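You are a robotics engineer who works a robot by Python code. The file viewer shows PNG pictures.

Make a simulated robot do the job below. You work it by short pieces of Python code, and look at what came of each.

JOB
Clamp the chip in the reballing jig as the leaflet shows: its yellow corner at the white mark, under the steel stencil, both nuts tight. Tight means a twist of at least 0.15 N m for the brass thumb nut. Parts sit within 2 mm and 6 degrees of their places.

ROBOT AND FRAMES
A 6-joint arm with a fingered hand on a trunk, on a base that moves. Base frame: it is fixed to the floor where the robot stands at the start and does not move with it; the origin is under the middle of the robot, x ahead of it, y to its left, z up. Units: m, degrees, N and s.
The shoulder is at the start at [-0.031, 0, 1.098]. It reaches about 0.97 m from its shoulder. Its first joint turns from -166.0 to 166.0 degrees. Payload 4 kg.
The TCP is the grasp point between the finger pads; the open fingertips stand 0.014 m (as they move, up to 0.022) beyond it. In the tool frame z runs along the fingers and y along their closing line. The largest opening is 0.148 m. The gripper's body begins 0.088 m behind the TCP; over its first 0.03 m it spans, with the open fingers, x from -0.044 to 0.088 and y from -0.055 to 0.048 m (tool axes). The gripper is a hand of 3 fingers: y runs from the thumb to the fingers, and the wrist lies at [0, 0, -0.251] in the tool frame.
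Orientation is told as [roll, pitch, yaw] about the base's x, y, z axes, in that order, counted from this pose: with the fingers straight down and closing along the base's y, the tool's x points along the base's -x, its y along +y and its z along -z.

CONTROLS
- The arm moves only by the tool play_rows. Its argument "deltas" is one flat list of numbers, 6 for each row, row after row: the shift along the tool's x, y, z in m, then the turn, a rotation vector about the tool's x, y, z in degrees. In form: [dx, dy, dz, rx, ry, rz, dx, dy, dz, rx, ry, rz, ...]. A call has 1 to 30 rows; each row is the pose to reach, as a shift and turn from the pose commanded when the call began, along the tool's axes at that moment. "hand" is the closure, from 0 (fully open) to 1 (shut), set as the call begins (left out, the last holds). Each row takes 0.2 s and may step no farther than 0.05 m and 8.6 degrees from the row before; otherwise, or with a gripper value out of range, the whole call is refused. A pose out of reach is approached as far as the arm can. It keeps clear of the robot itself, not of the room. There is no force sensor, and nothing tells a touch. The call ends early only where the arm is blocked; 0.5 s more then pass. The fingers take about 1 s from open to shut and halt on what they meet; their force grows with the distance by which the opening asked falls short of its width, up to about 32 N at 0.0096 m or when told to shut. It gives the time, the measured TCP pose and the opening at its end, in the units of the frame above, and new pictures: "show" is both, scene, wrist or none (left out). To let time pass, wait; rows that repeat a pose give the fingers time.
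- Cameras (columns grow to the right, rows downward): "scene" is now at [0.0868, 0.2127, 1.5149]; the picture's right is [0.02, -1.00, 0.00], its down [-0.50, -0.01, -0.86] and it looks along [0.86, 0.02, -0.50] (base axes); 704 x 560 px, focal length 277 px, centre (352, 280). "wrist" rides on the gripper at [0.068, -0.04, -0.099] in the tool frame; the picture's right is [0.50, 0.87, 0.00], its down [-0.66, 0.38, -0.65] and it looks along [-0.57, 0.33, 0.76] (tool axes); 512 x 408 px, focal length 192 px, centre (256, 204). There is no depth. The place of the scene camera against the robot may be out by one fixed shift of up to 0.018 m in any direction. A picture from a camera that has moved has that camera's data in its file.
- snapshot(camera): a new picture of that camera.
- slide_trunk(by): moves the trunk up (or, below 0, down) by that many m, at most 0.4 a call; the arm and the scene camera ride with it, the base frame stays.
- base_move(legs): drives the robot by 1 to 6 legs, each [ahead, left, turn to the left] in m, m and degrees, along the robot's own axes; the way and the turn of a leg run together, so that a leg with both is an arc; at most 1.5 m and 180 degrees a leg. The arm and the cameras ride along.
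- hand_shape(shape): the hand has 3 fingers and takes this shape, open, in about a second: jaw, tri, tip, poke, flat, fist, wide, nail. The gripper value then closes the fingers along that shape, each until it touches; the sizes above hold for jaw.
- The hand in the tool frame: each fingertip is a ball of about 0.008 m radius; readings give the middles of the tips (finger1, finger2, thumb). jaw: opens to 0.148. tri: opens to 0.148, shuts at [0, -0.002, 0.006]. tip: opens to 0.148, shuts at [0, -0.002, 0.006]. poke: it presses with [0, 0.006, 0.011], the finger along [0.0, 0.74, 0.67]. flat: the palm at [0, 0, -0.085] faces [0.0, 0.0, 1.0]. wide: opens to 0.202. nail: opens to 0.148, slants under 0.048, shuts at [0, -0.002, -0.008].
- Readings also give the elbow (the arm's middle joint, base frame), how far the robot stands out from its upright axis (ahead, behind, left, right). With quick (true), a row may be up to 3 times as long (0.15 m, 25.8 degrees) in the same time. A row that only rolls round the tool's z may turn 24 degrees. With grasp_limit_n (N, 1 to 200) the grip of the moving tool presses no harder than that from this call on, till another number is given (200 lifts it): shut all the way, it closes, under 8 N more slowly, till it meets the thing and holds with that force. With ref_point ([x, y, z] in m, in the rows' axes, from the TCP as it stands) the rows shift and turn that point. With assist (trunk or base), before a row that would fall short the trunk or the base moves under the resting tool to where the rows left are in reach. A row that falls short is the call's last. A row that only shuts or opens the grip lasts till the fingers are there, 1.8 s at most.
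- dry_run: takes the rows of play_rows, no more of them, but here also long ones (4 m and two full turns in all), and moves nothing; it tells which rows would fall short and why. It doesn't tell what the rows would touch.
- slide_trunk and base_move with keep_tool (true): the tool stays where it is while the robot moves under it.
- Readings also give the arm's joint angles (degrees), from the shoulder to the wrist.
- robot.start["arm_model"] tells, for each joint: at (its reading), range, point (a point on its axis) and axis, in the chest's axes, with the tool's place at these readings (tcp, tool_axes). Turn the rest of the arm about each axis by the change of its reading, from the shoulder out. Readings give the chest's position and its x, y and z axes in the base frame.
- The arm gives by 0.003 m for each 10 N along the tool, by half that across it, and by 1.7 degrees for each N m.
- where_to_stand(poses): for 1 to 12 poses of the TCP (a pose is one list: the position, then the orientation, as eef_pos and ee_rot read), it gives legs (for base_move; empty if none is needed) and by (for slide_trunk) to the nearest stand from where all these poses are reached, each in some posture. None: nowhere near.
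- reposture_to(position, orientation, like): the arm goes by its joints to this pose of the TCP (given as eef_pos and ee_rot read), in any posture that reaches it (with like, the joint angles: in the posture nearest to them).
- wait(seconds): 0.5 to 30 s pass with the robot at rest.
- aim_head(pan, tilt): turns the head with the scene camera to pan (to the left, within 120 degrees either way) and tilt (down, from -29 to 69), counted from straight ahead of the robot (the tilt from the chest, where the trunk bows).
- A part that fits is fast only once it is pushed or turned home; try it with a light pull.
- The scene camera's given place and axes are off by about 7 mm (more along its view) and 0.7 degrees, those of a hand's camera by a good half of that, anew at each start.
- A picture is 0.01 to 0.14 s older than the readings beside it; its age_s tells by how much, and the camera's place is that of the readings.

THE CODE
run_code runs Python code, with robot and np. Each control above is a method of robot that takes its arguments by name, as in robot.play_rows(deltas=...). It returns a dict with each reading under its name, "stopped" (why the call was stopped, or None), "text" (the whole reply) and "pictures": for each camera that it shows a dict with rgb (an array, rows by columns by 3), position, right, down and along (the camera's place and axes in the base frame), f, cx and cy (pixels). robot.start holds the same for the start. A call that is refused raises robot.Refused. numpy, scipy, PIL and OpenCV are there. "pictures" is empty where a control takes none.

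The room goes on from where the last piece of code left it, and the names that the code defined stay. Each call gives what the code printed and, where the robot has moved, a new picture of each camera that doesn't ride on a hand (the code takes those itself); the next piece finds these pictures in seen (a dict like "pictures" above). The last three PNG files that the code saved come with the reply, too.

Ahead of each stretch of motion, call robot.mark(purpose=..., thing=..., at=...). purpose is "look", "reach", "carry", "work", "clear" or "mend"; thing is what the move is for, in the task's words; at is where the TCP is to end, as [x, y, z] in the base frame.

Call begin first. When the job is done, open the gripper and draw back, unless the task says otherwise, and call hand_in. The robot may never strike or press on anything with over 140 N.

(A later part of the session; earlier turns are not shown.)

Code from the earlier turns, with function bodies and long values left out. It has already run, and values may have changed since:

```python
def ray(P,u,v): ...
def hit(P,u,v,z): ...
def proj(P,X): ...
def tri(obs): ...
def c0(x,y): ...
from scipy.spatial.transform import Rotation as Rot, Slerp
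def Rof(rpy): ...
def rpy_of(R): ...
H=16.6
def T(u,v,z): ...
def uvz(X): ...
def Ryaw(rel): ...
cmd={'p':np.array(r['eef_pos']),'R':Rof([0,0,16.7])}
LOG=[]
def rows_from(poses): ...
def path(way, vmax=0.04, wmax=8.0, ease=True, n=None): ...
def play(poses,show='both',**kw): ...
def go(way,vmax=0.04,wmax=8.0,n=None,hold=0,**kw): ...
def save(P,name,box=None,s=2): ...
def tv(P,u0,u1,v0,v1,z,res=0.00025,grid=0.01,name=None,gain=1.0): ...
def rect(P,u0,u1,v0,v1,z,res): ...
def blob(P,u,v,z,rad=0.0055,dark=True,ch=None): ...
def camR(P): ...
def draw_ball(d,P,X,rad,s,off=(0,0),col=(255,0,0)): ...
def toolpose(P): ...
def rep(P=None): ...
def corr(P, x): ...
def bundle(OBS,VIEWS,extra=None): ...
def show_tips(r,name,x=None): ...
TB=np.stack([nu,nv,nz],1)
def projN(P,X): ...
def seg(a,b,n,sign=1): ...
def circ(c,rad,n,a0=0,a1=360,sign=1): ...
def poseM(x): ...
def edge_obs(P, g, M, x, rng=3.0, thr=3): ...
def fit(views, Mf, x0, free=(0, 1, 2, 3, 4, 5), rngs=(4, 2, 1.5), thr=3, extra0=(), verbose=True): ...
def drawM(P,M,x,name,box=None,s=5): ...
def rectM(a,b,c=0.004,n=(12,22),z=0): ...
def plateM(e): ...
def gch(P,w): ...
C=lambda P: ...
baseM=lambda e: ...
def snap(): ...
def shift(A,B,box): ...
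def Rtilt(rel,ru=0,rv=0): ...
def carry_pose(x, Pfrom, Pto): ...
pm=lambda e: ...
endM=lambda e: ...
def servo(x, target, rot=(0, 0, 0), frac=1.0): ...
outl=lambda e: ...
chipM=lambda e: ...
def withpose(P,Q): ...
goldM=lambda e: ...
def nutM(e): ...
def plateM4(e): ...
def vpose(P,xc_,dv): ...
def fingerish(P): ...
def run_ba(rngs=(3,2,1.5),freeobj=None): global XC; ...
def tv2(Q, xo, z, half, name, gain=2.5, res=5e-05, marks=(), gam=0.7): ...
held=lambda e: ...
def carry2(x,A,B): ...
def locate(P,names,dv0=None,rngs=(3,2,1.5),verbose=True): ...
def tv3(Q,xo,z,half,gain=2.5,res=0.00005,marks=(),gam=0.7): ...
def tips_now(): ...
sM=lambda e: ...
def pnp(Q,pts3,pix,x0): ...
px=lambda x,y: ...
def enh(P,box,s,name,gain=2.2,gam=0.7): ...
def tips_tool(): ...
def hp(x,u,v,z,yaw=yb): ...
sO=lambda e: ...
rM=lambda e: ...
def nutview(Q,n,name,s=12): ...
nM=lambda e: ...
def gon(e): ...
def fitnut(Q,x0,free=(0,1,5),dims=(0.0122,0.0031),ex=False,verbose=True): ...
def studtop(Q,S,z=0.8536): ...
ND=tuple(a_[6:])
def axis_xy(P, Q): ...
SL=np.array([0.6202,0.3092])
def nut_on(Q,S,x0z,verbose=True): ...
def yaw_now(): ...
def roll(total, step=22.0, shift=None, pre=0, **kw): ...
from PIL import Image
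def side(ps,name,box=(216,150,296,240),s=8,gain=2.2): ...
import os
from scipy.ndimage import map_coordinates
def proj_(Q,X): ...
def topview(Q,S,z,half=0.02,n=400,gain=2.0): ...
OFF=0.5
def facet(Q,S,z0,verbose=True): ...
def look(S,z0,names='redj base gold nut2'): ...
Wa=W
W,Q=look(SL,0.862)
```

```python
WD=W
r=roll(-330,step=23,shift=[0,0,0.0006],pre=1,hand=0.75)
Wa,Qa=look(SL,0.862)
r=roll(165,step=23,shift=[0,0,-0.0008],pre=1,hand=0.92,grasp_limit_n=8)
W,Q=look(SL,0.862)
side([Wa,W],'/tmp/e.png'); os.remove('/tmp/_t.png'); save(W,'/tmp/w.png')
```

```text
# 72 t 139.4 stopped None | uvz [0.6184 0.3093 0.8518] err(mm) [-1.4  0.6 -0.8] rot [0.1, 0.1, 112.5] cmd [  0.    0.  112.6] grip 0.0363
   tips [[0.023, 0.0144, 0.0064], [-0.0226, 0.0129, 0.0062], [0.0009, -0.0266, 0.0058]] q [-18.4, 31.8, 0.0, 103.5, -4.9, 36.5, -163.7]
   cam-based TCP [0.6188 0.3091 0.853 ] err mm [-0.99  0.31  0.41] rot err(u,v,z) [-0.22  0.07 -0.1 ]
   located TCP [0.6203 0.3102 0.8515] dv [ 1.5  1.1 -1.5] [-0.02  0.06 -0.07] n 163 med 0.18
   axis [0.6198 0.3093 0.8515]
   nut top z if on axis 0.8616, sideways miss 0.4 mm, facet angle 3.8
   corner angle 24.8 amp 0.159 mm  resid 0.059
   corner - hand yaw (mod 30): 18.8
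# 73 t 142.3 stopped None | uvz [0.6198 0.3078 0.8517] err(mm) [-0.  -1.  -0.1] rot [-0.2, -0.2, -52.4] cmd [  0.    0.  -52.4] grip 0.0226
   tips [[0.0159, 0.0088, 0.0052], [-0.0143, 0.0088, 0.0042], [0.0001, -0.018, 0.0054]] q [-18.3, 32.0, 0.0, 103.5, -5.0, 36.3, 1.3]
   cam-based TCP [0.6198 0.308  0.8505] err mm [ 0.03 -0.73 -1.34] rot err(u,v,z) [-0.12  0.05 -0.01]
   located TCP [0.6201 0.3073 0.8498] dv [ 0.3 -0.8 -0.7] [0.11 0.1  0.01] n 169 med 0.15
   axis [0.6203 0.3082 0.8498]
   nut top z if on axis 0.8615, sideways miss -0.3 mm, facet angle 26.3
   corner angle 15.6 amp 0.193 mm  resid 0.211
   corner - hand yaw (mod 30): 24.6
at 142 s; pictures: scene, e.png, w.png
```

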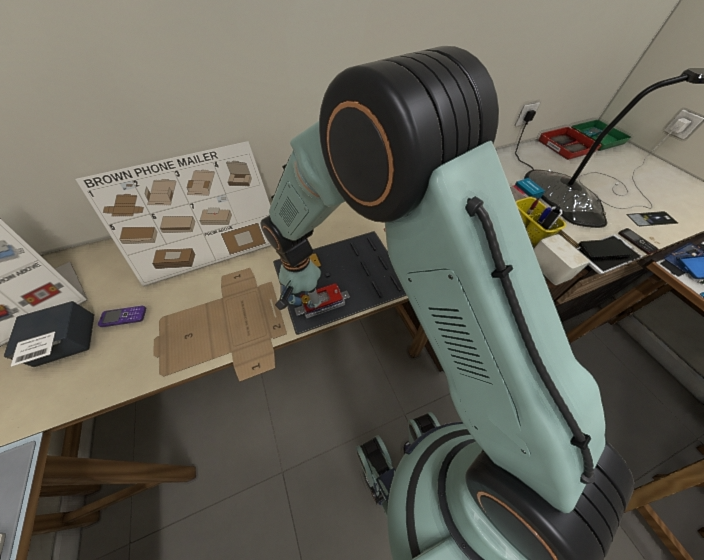

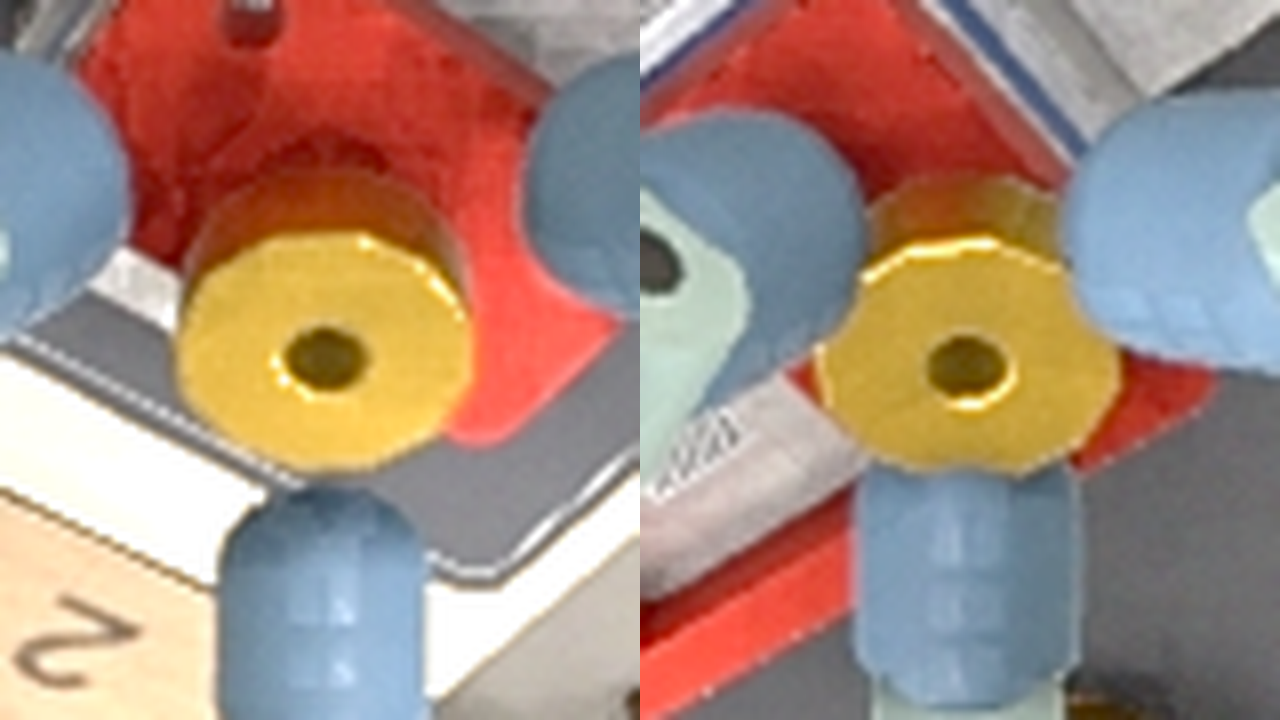

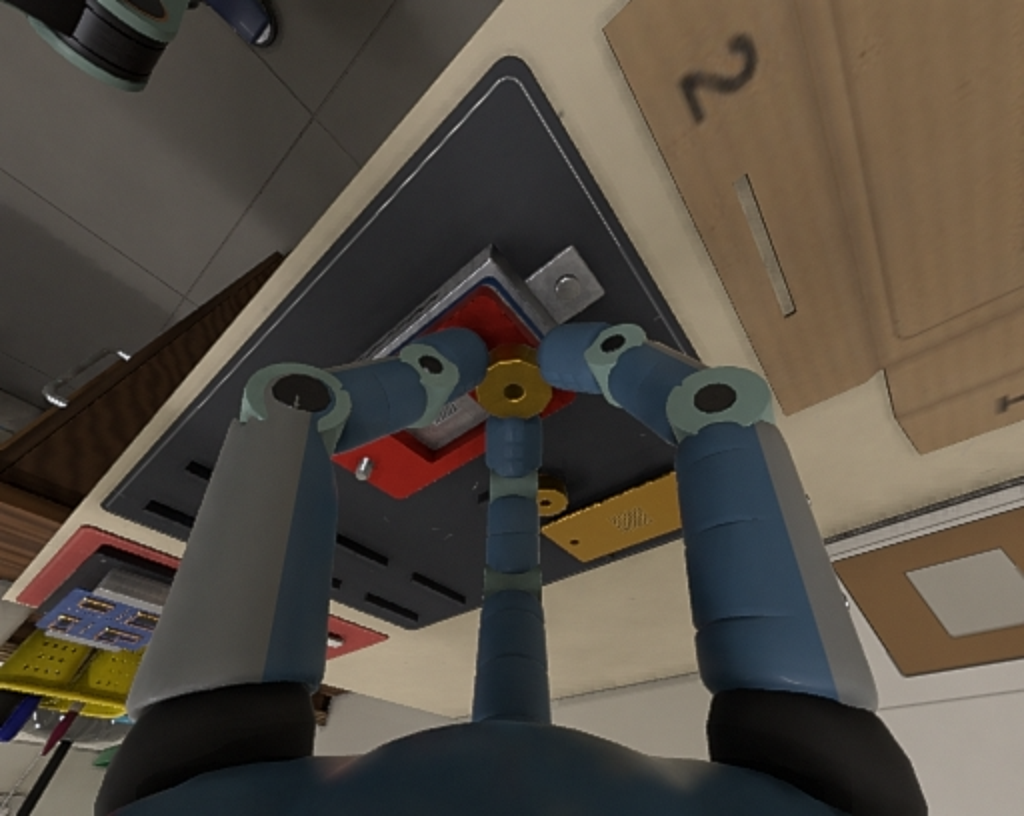

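```python
Wa=W
r=roll(75,step=21)
W,Q=look(SL,0.862)
side([Wa,W],'/tmp/e.png'); os.remove('/tmp/_t.png')
```

```text
# 74 t 143.8 stopped None | uvz [0.6197 0.308  0.8514] err(mm) [-0.1 -0.8 -0.4] rot [0.2, 0.0, -127.4] cmd [   0.     0.  -127.4] grip 0.0226
   tips [[0.0169, 0.0057, 0.0043], [-0.0155, 0.0101, 0.0048], [-0.0001, -0.0187, 0.0059]] q [-18.4, 31.9, 0.0, 103.6, -5.0, 36.1, 76.3]
   cam-based TCP [0.6195 0.3083 0.8499] err mm [-0.32 -0.46 -1.91] rot err(u,v,z) [-0.11 -0.1   0.03]
   located TCP [0.6191 0.3082 0.8495] dv [-0.4 -0.1 -0.4] [ 0.08 -0.04  0.02] n 193 med 0.17
   axis [0.6201 0.3083 0.8495]
   nut top z if on axis 0.8613, sideways miss 0.2 mm, facet angle 11.9
   corner angle 11.7 amp 0.117 mm  resid 0.099
   corner - hand yaw (mod 30): 5.7
at 144 s; pictures: scene, e.png
```

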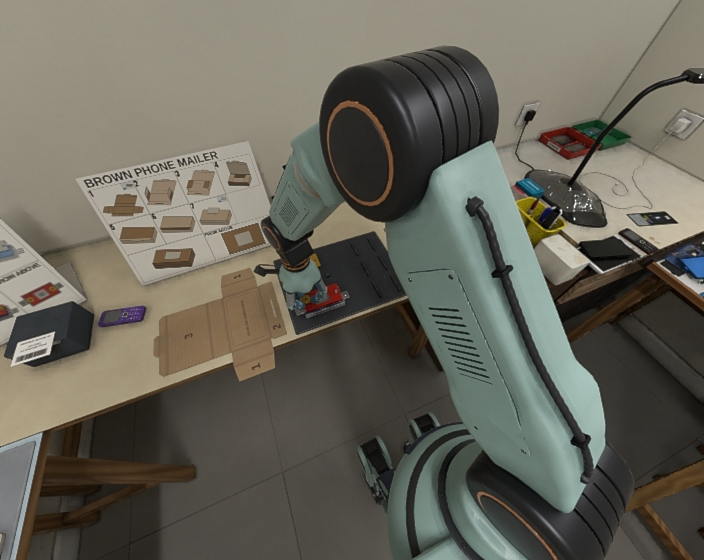

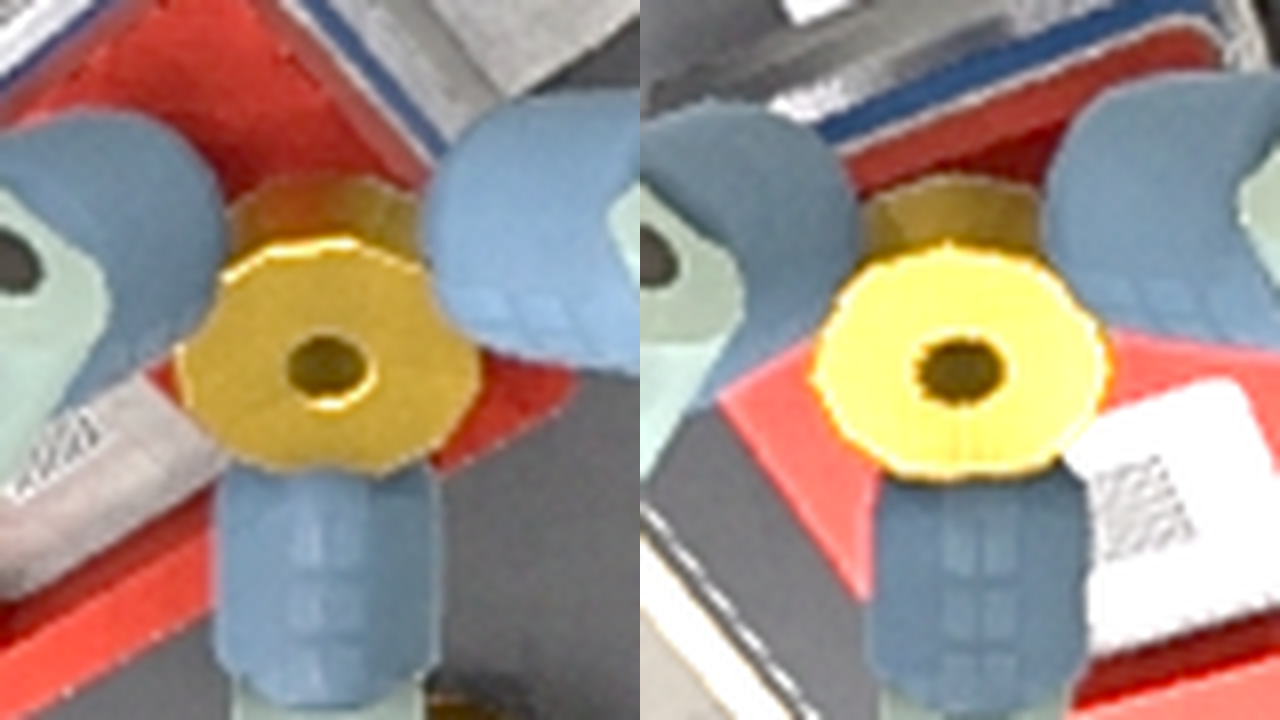

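```python
Wa=W; W8=W
def twist(total,step=6.0,pre=1,**kw):
    n=int(np.ceil(abs(total)/step)); rows=[[0]*6]*pre+[[0,0,0,0,0,total*(i+1)/n] for i in range(n)]
    r=robot.play_rows(deltas=[float(x) for row in rows for x in row],**kw)
    cmd['R']=cmd['R']@Rot.from_rotvec([0,0,total],degrees=True).as_matrix(); LOG.append(r)
    print('#',len(LOG)-1,'t',r['t'],'stopped',r['stopped'],'| uvz',uvz(r['eef_pos']),'err(mm)',np.round(1000*(uvz(r['eef_pos'])-uvz(cmd['p'])),1),'rot',r['ee_rot'],'cmd',np.round(rpy_of(cmd['R']),1),'grip',r['grip_width'])
    print('   tips',r['fingertips'],'q',r['joint angles'])
    return r
r=twist(24,hand=0.94,grasp_limit_n=15,show='wrist')
Wimm=r['pictures']['wrist']; rep(Wimm); Qi=locate(Wimm,'redj base gold nut2'); facet(Qi,SL,0.8613)
W,Q=look(SL,0.8615)
side([Wa,W],'/tmp/e.png',gain=1.5); os.remove('/tmp/_t.png'); save(W,'/tmp/w.png')
```

```text
# 75 t 145.6 stopped None | uvz [0.6188 0.309  0.8519] err(mm) [-1.   0.2  0.1] rot [0.0, -0.1, -151.3] cmd [   0.     0.  -151.4] grip 0.0218
   tips [[0.0133, 0.0091, 0.0048], [-0.0157, 0.0082, 0.0048], [0.0003, -0.0172, 0.0043]] q [-18.4, 32.1, 0.0, 103.3, -4.7, 36.5, 99.9]
   cam-based TCP [0.6206 0.3097 0.8497] err mm [ 0.84  0.98 -2.13] rot err(u,v,z) [-0.01  0.15  0.06]
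   located TCP [0.6193 0.3096 0.8495] dv [-1.3 -0.1 -0.1] [ 0.01 -0.02  0.18] n 135 med 0.15
   corner angle 1.5 amp 0.197 mm  resid 0.264
   cam-based TCP [0.6206 0.3097 0.8497] err mm [ 0.84  0.98 -2.13] rot err(u,v,z) [-0.01  0.15  0.06]
   located TCP [0.6193 0.3096 0.8495] dv [-1.3 -0.1 -0.1] [ 0.02 -0.01  0.18] n 135 med 0.15
   axis [0.6203 0.3092 0.8495]
   nut top z if on axis 0.8620, sideways miss 0.3 mm, facet angle 29.0
   corner angle 2.0 amp 0.151 mm  resid 0.287
   corner - hand yaw (mod 30): 20.0
at 146 s; pictures: scene, e.png, w.png
```

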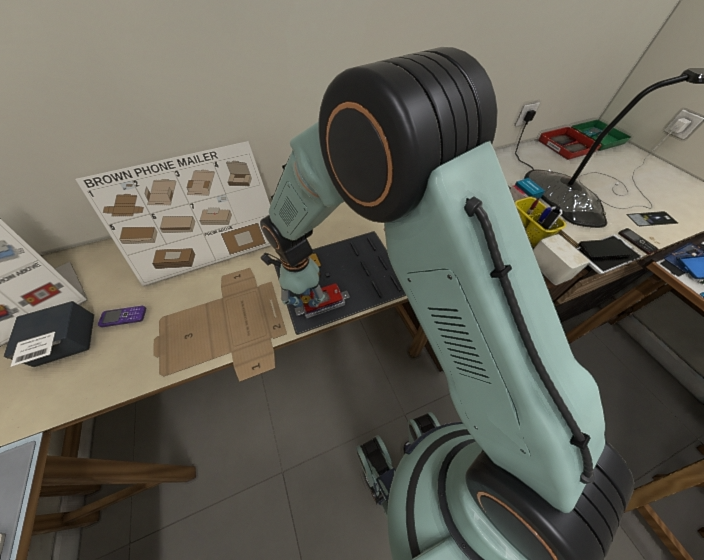

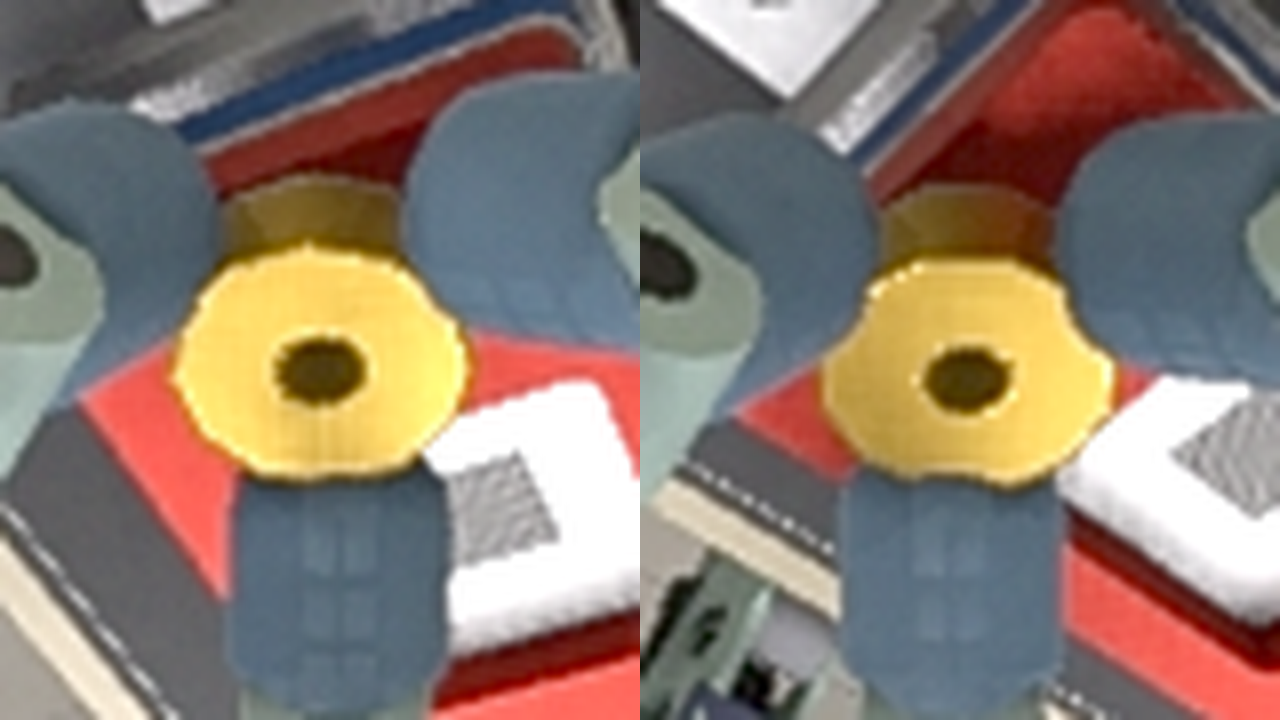

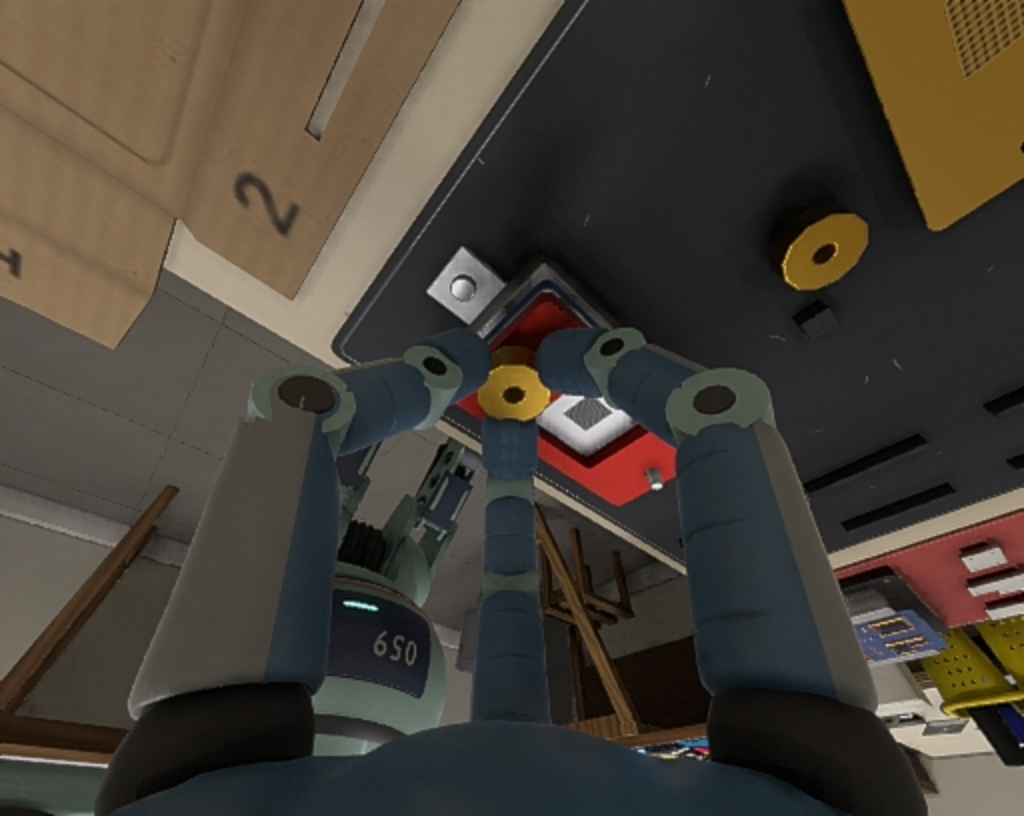

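```python
def facet(Q,S,z0,verbose=True,mask=24):
    x=fitnut(Q,np.array([S[0],S[1],z0,0,0,0]),free=(0,1,5),dims=ND,verbose=False)
    th=np.radians(np.arange(0,360,1.5)); rr=np.linspace(0.0100,0.0146,93)
    t,R=toolpose(Q)
    ok=np.ones(len(th),bool)
    for d in [(0.87,0.5,0),(-0.87,0.5,0),(0,-1,0)]:
        e=uvz(R@np.array(d)); a=np.arctan2(e[1],e[0]); ok&=abs((th-a+np.pi)%(2*np.pi)-np.pi)>np.radians(mask)
    th=th[ok]
    U=x[0]+np.outer(np.cos(th),rr); V=x[1]+np.outer(np.sin(th),rr)
    X=(TB@np.stack([U.ravel(),V.ravel(),np.full(U.size,x[2])])).T
    p=proj_(Q,X); rgb=Q['rgb'].astype(float)
    G=rgb[...,1]*1.0+0.3*rgb[...,0]-1.0*rgb[...,2]
    I=map_coordinates(G,[p[:,1]-OFF,p[:,0]-OFF],order=3).reshape(U.shape)
    D=-np.gradient(I,axis=1); k=D.argmax(1); 
    r=np.array([ (lambda w:(w*rr).sum()/w.sum())(np.clip(D[i]-0.5*D[i,k[i]],0,None)*(abs(np.arange(93)-k[i])<20)) for i in range(len(th))])
    w=np.ones(len(th))
    A=np.stack([np.ones_like(th)]+[f(m*th) for m in (1,2,12) for f in (np.cos,np.sin)],1)
    for it in range(8):
        c=np.linalg.lstsq(A*w[:,None],r*w,rcond=None)[0]; e=r-A@c; w=1/np.sqrt(1+(e/0.00012)**2)
    ph=np.degrees(np.arctan2(c[-1],c[-2]))/12%30; amp=np.hypot(c[-1],c[-2])
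    if verbose: print('   corner angle %.1f amp %.3f mm  resid %.3f'%(ph,amp*1000,np.median(abs(e))*1000))
    return ph
tv=[]
for P,nm in [(WD,'71'),(W8,'74'),(W,'75')]:
    q=locate(P,'redj base gold nut2'); t,R=toolpose(P); print(nm,'hand yaw rel mod30 %.1f'%((rpy_of(R)[2]-H)%30)); facet(q,SL,0.8615)
    tv.append(topview(q,SL,0.8615,gain=1.4))
Image.fromarray(np.hstack(tv)).save('/tmp/e.png')
```

```text
located TCP [0.6199 0.3101 0.8501] dv [ 0.6  1.  -1. ] [0.01 0.04 0.06] n 121 med 0.21
71 hand yaw rel mod30 6.0
   corner angle 25.4 amp 0.131 mm  resid 0.040
   located TCP [0.6191 0.3082 0.8495] dv [-0.4 -0.1 -0.4] [ 0.08 -0.04  0.02] n 193 med 0.17
74 hand yaw rel mod30 6.0
   corner angle 10.2 amp 0.160 mm  resid 0.080
   located TCP [0.6193 0.3096 0.8495] dv [-1.3 -0.1 -0.1] [ 0.02 -0.01  0.18] n 135 med 0.15
75 hand yaw rel mod30 12.1
   corner angle 28.2 amp 0.113 mm  resid 0.067
at 146 s; pictures: e.png
```

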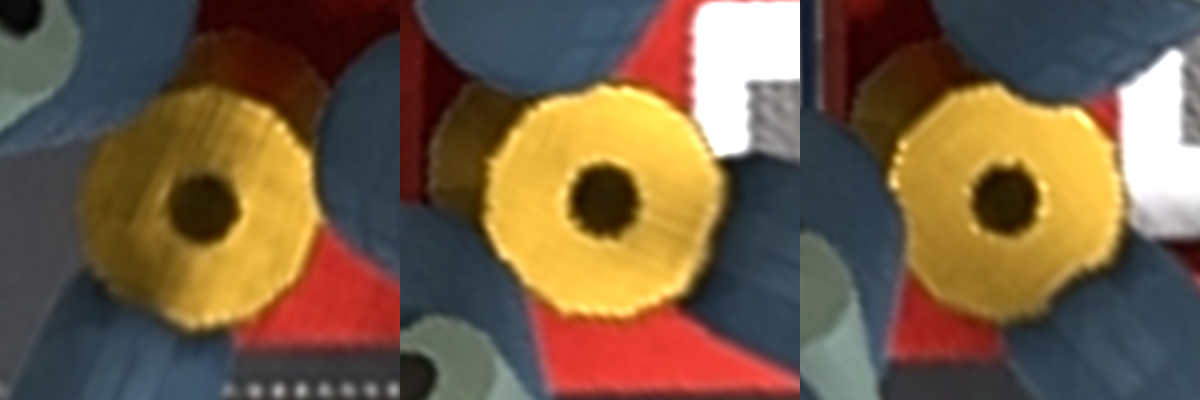

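```python
Wa=W; W15=W
r=twist(16,pre=0,step=5.5)
W,Q=look(SL,0.8615)
side([Wa,W],'/tmp/e.png',gain=1.5); os.remove('/tmp/_t.png'); save(W,'/tmp/w.png')
```

```text
# 76 t 146.7 stopped None | uvz [0.6185 0.3088 0.8522] err(mm) [-1.3  0.   0.4] rot [-0.1, -0.2, -167.3] cmd [   0.     0.  -167.4] grip 0.0218
   tips [[0.0157, 0.0079, 0.0057], [-0.0146, 0.0099, 0.0049], [0.0003, -0.0172, 0.0043]] q [-18.3, 32.0, 0.0, 103.4, -4.4, 36.4, 115.7]
   cam-based TCP [0.6199 0.3085 0.8501] err mm [ 0.13 -0.24 -1.69] rot err(u,v,z) [0.03 0.18 0.11]
   located TCP [0.6192 0.31   0.8498] dv [-0.8  1.5 -0.3] [ 0.03 -0.19  0.22] n 118 med 0.19
   axis [0.62   0.3094 0.8498]
   nut top z if on axis 0.8616, sideways miss 0.2 mm, facet angle 28.3
   corner angle 20.0 amp 0.176 mm  resid 0.051
   corner - hand yaw (mod 30): 24.0
at 147 s; pictures: scene, e.png, w.png
```

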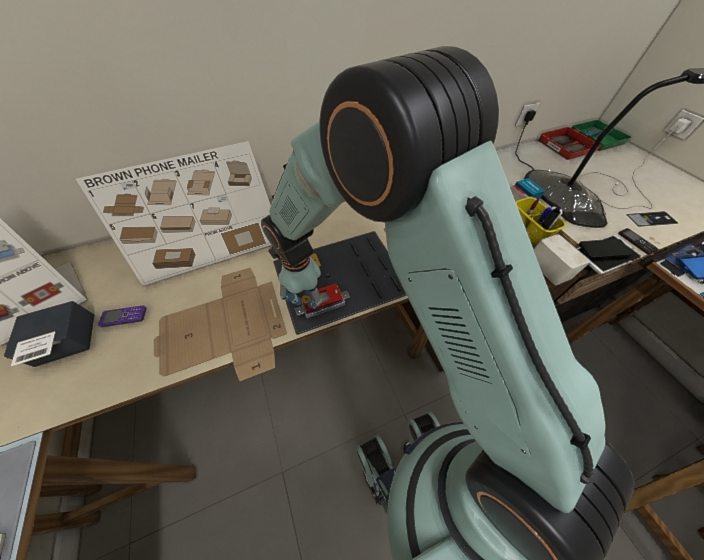

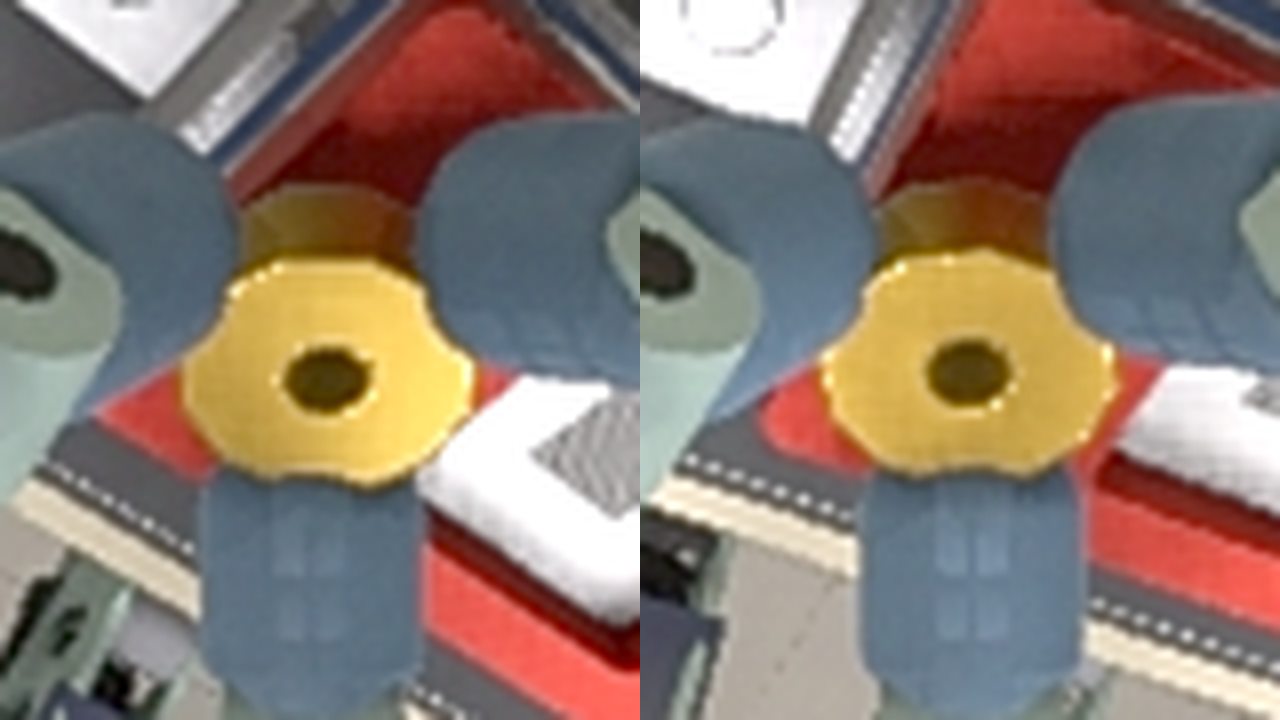

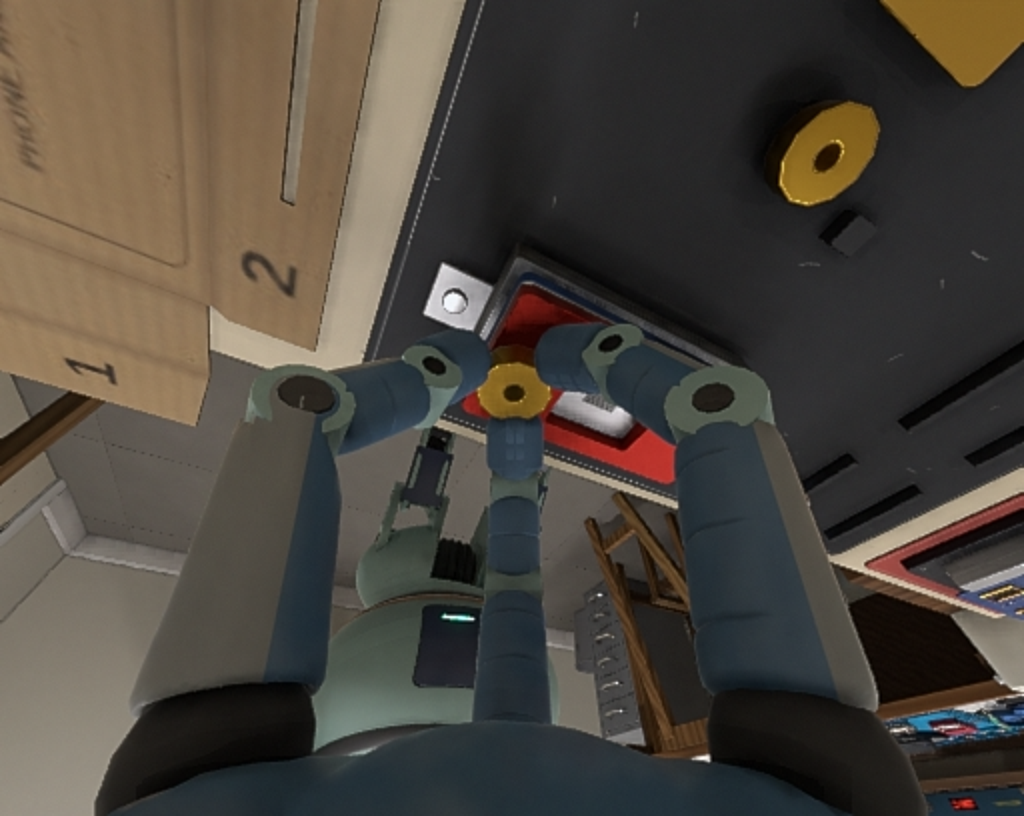

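```python
Wa=W; W76=W
r=twist(20,pre=0,step=5.0)
W,Q=look(SL,0.8615)
side([Wa,W],'/tmp/e.png',gain=1.5); os.remove('/tmp/_t.png')
```

```text
# 77 t 147.9 stopped None | uvz [0.6211 0.3086 0.8508] err(mm) [ 1.3 -0.1 -1. ] rot [-0.3, 0.0, 173.0] cmd [  0.    0.  172.6] grip 0.0218
   tips [[0.0149, 0.0065, 0.0046], [-0.0142, 0.0109, 0.005], [0.0003, -0.0172, 0.0043]] q [-18.1, 32.0, 0.0, 103.4, -4.3, 36.1, 135.0]
   cam-based TCP [0.621  0.3083 0.8519] err mm [ 1.22 -0.45  0.13] rot err(u,v,z) [ 0.2  -0.18  0.54]
   located TCP [0.6211 0.3091 0.8496] dv [ 0.1  0.8 -2.3] [0.02 0.09 0.04] n 117 med 0.17
   axis [0.6216 0.3083 0.8496]
   nut top z if on axis 0.8613, sideways miss 0.8 mm, facet angle 12.2
   corner angle 10.6 amp 0.121 mm  resid 0.060
   corner - hand yaw (mod 30): 4.6
at 148 s; pictures: scene, e.png
```

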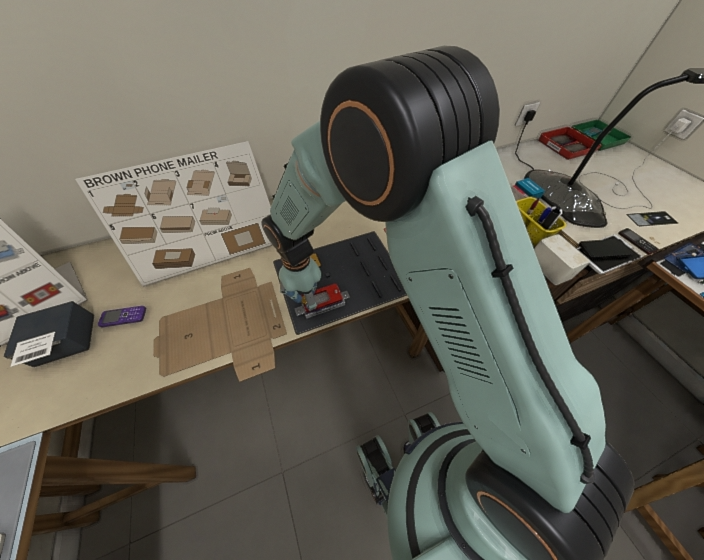

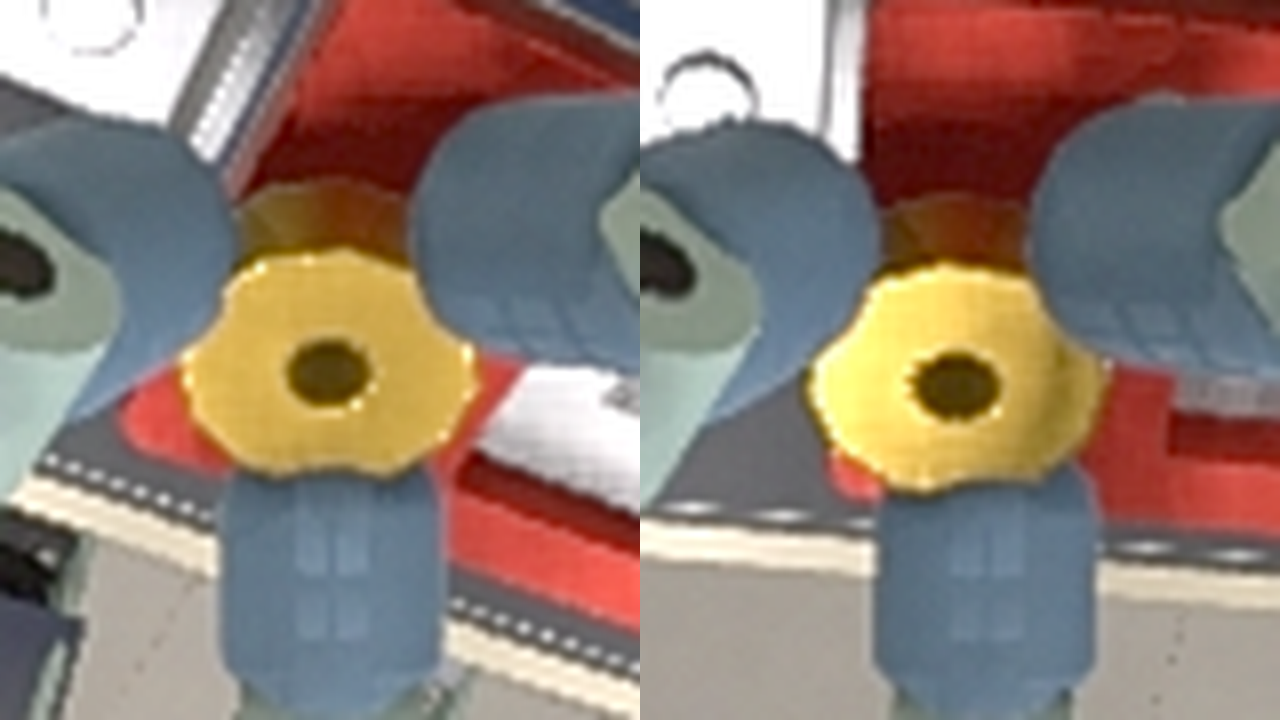

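```python
Wa=W; W77=W
r=twist(14,pre=0,step=5.0)
W,Q=look(SL,0.8615)
side([Wa,W],'/tmp/e.png',gain=1.5); os.remove('/tmp/_t.png'); save(W,'/tmp/w.png')
```

```text
# 78 t 149.0 stopped None | uvz [0.6211 0.3113 0.8519] err(mm) [1.3 2.6 0.1] rot [-0.1, 0.1, 158.8] cmd [  0.    0.  158.6] grip 0.0208
   tips [[0.0145, 0.0133, 0.0046], [-0.0155, -0.0049, -0.0003], [0.0, -0.0148, 0.0047]] q [-18.5, 32.0, 0.0, 103.3, -4.8, 36.2, 150.1]
   cam-based TCP [0.6217 0.3099 0.8502] err mm [ 1.9   1.11 -1.56] rot err(u,v,z) [-0.04 -0.18  0.18]
   located TCP [0.6215 0.3118 0.8501] dv [-0.2  1.9 -0.1] [-0.02  0.06  0.14] n 120 med 0.2
   axis [0.6218 0.3108 0.8501]
   nut top z if on axis 0.8612, sideways miss 0.1 mm, facet angle 16.7
   corner angle 9.8 amp 0.163 mm  resid 0.139
   corner - hand yaw (mod 30): 17.8
at 149 s; pictures: scene, e.png, w.png
```

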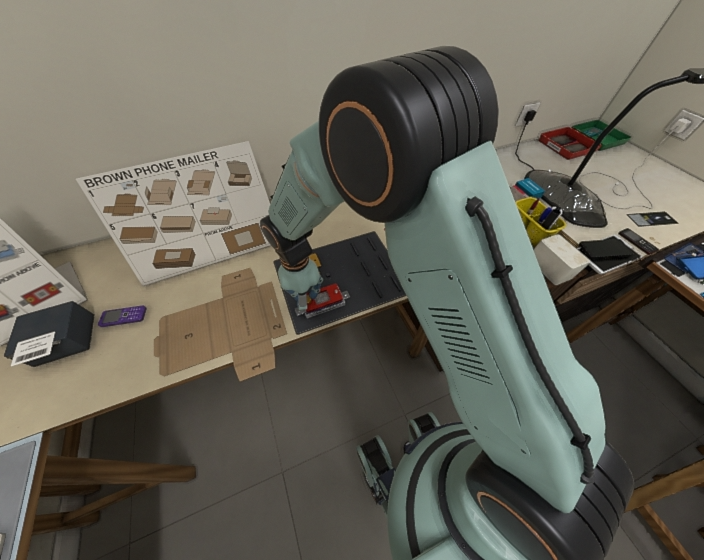

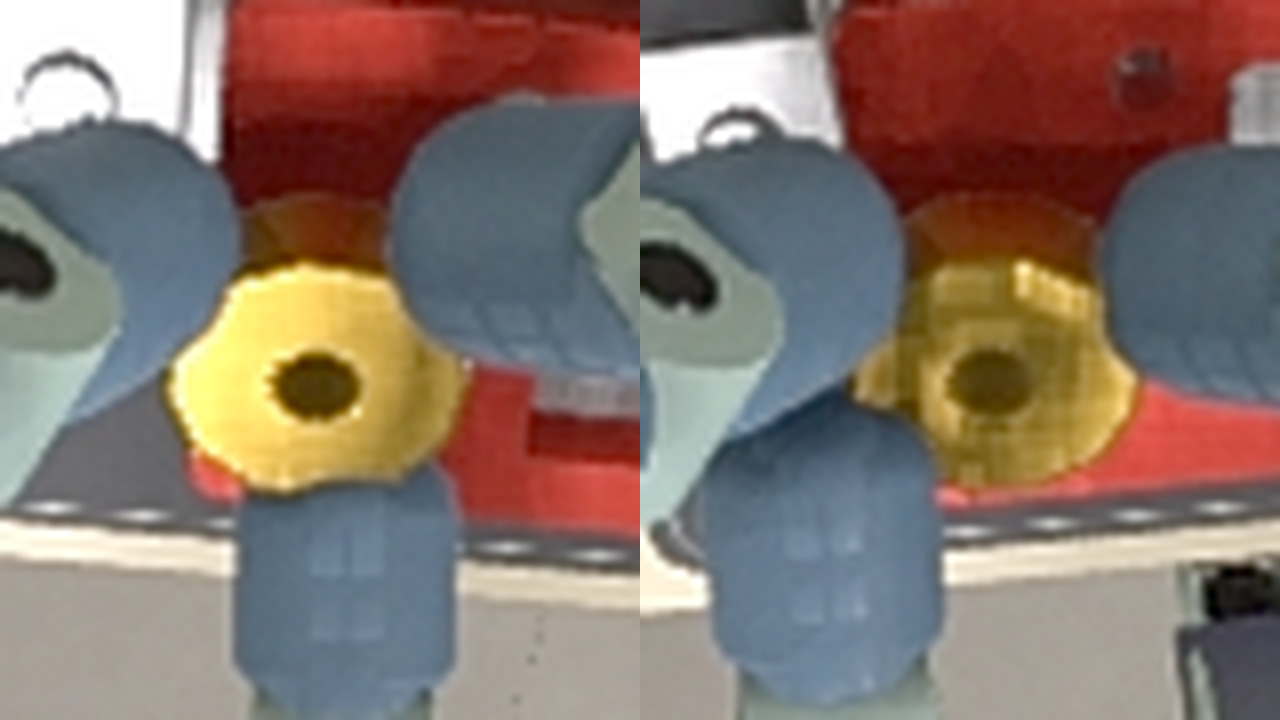

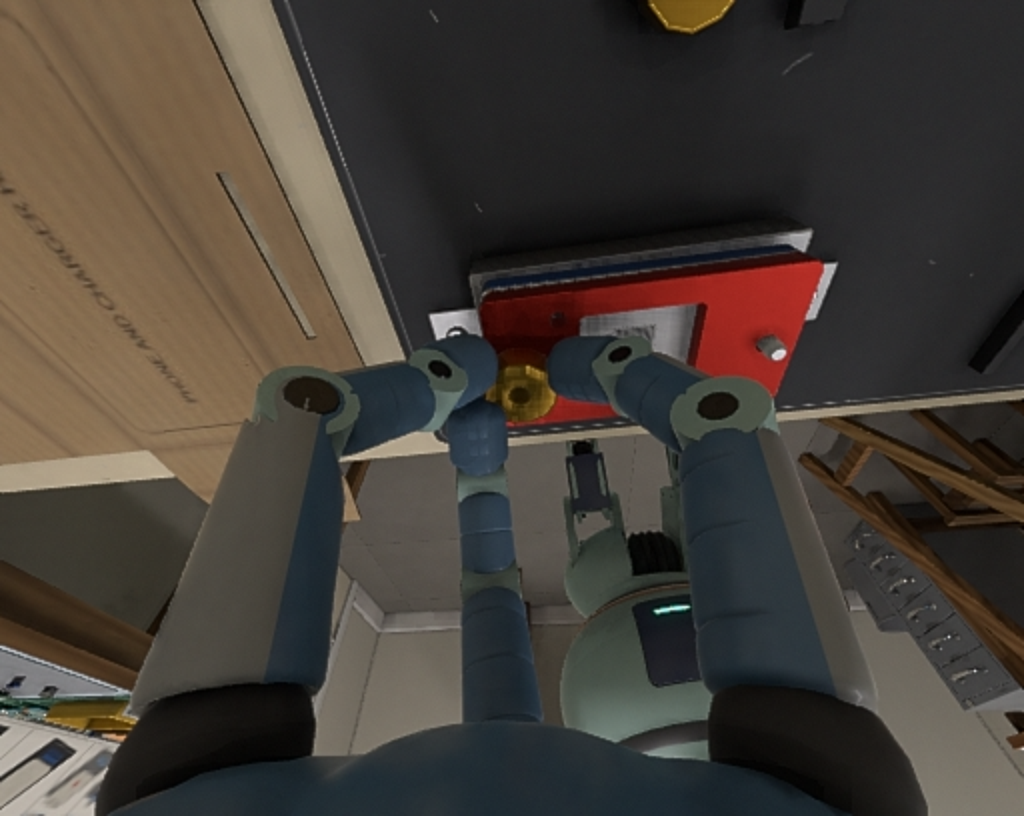

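```python
W78=W
r=roll(-33,step=23,shift=[0,0,-0.0003],pre=1,hand=0.75)
Wa,Qa=look(SL,0.8613)
side([W78,Wa],'/tmp/e.png',gain=1.5); os.remove('/tmp/_t.png')
```

```text
# 79 t 151.5 stopped None | uvz [0.6199 0.3083 0.8503] err(mm) [ 0.1 -0.4 -1.2] rot [0.1, 0.0, -168.6] cmd [   0.     0.  -168.4] grip 0.038
   tips [[0.0225, 0.0136, 0.0055], [-0.0233, 0.0125, 0.0059], [-0.0005, -0.0257, 0.0068]] q [-18.4, 32.1, 0.0, 103.5, -4.9, 36.1, 117.4]
   cam-based TCP [0.621  0.31   0.8483] err mm [ 1.24  1.26 -3.22] rot err(u,v,z) [-0.04 -0.12 -0.18]
   located TCP [0.6194 0.3095 0.849 ] dv [-1.7 -0.6  0.7] [-0.04 -0.04  0.09] n 131 med 0.18
   axis [0.6202 0.3088 0.849 ]
   nut top z if on axis 0.8619, sideways miss 0.4 mm, facet angle 12.1
   corner angle 12.6 amp 0.144 mm  resid 0.057
   corner - hand yaw (mod 30): 17.6
at 152 s; pictures: scene, e.png
```

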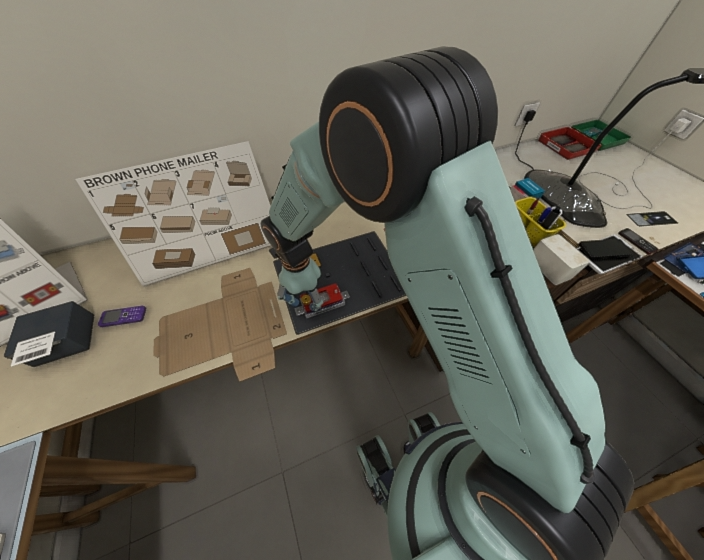

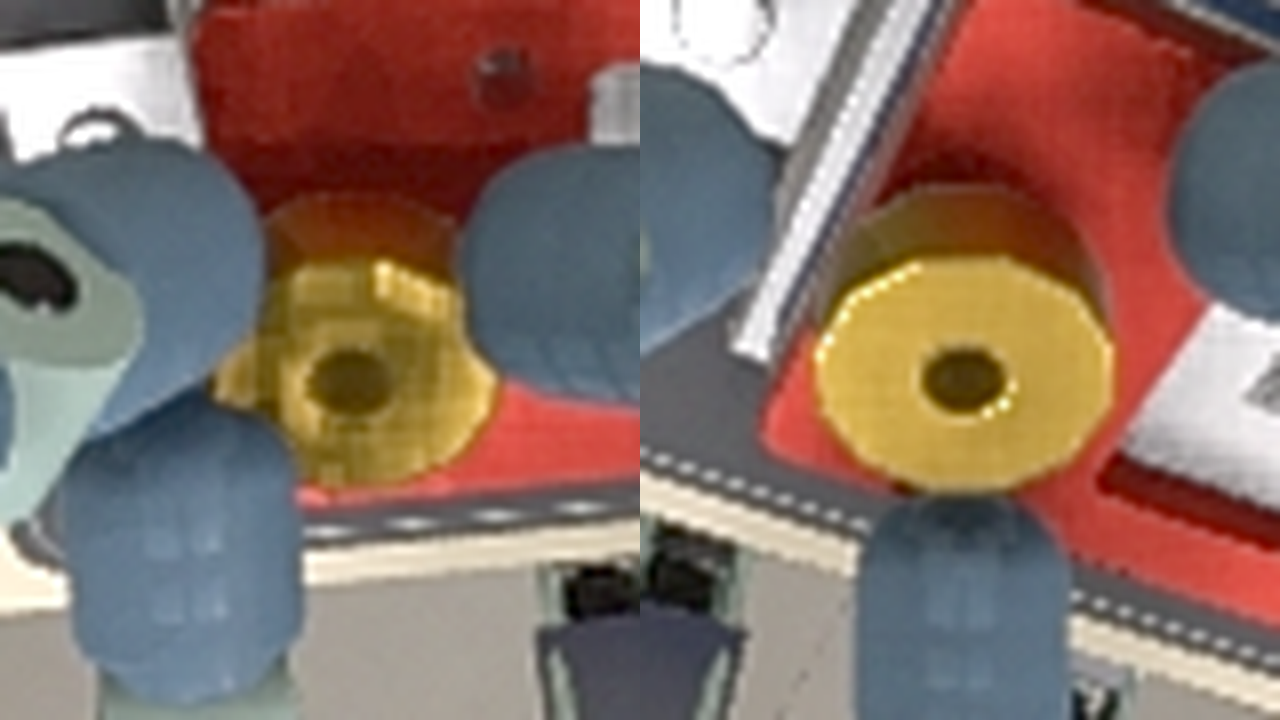

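```python
r=twist(14,pre=1,step=3.5,hand=0.95,grasp_limit_n=24)
W,Q=look(SL,0.8615)
side([Wa,W],'/tmp/e.png',gain=1.5); os.remove('/tmp/_t.png')
```

```text
# 80 t 153.6 stopped None | uvz [0.6178 0.3098 0.8489] err(mm) [-2.   1.1 -2.6] rot [0.0, -0.2, 177.9] cmd [  0.    0.  177.6] grip 0.0215
   tips [[0.0144, 0.0061, 0.0055], [-0.0117, 0.0101, 0.0038], [-0.0001, -0.0152, 0.004]] q [-18.3, 32.1, 0.0, 103.6, -4.5, 36.0, 130.6]
   cam-based TCP [0.6185 0.3094 0.8482] err mm [-1.29  0.68 -3.29] rot err(u,v,z) [0.15 0.11 0.12]
   located TCP [0.6189 0.3103 0.8477] dv [ 0.3  0.8 -0.6] [-0.01 -0.01  0.09] n 119 med 0.2
   axis [0.6195 0.3095 0.8477]
   nut top z if on axis 0.8614, sideways miss 0.6 mm, facet angle 6.9
   corner angle 10.1 amp 0.137 mm  resid 0.044
   corner - hand yaw (mod 30): 29.1
at 154 s; pictures: scene, e.png
```

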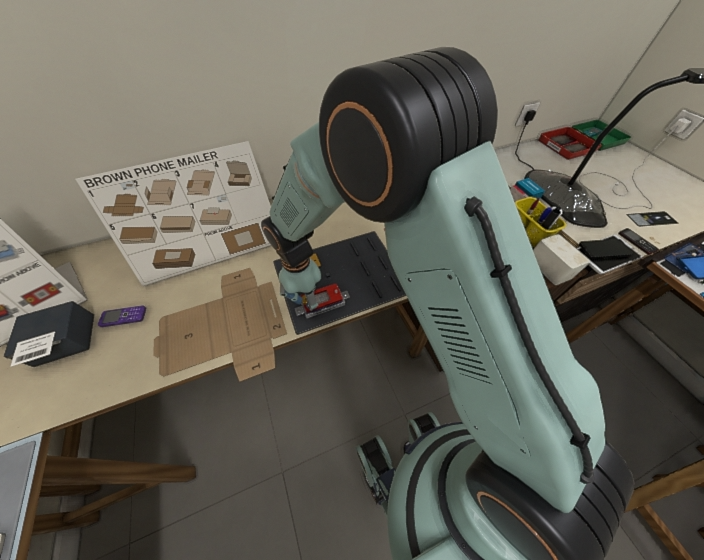

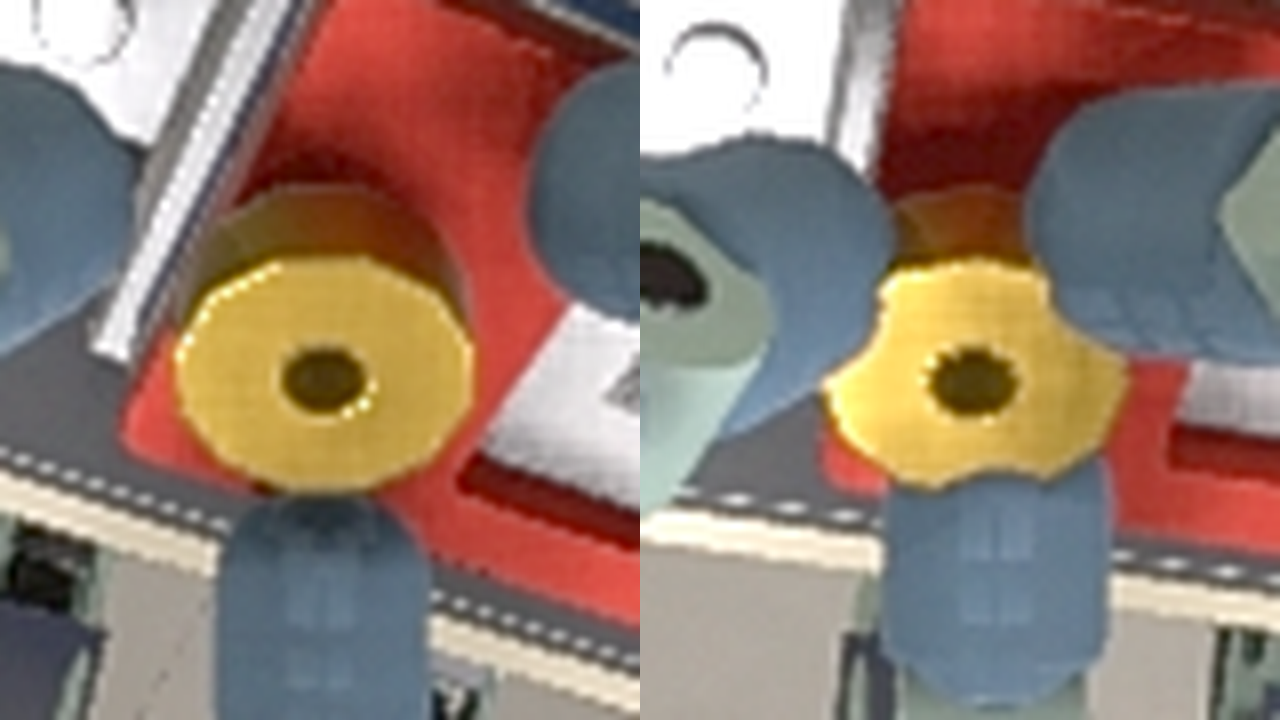

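```python
Wa=W; W80=W
r=twist(10,pre=0,step=3.4)
W,Q=look(SL,0.8615)
side([Wa,W],'/tmp/e.png',gain=1.5); os.remove('/tmp/_t.png')
```

```text
# 81 t 154.7 stopped None | uvz [0.6205 0.3082 0.8494] err(mm) [ 0.7 -0.6 -2.1] rot [-0.1, -0.2, 168.2] cmd [  0.    0.  167.6] grip 0.0211
   tips [[0.0138, 0.0051, 0.004], [-0.0138, 0.011, 0.0054], [-0.0001, -0.0152, 0.004]] q [-18.1, 32.2, 0.0, 103.3, -4.3, 36.1, 140.0]
   cam-based TCP [0.6204 0.309  0.849 ] err mm [ 0.63  0.22 -2.53] rot err(u,v,z) [0.26 0.06 0.5 ]
   located TCP [0.6212 0.3091 0.8481] dv [ 0.7  0.1 -0.9] [0.04 0.09 0.16] n 117 med 0.21
   axis [0.6216 0.3082 0.8481]
   nut top z if on axis 0.8613, sideways miss 0.9 mm, facet angle 5.5
   corner angle 11.5 amp 0.190 mm  resid 0.076
   corner - hand yaw (mod 30): 10.5
at 155 s; pictures: scene, e.png
```

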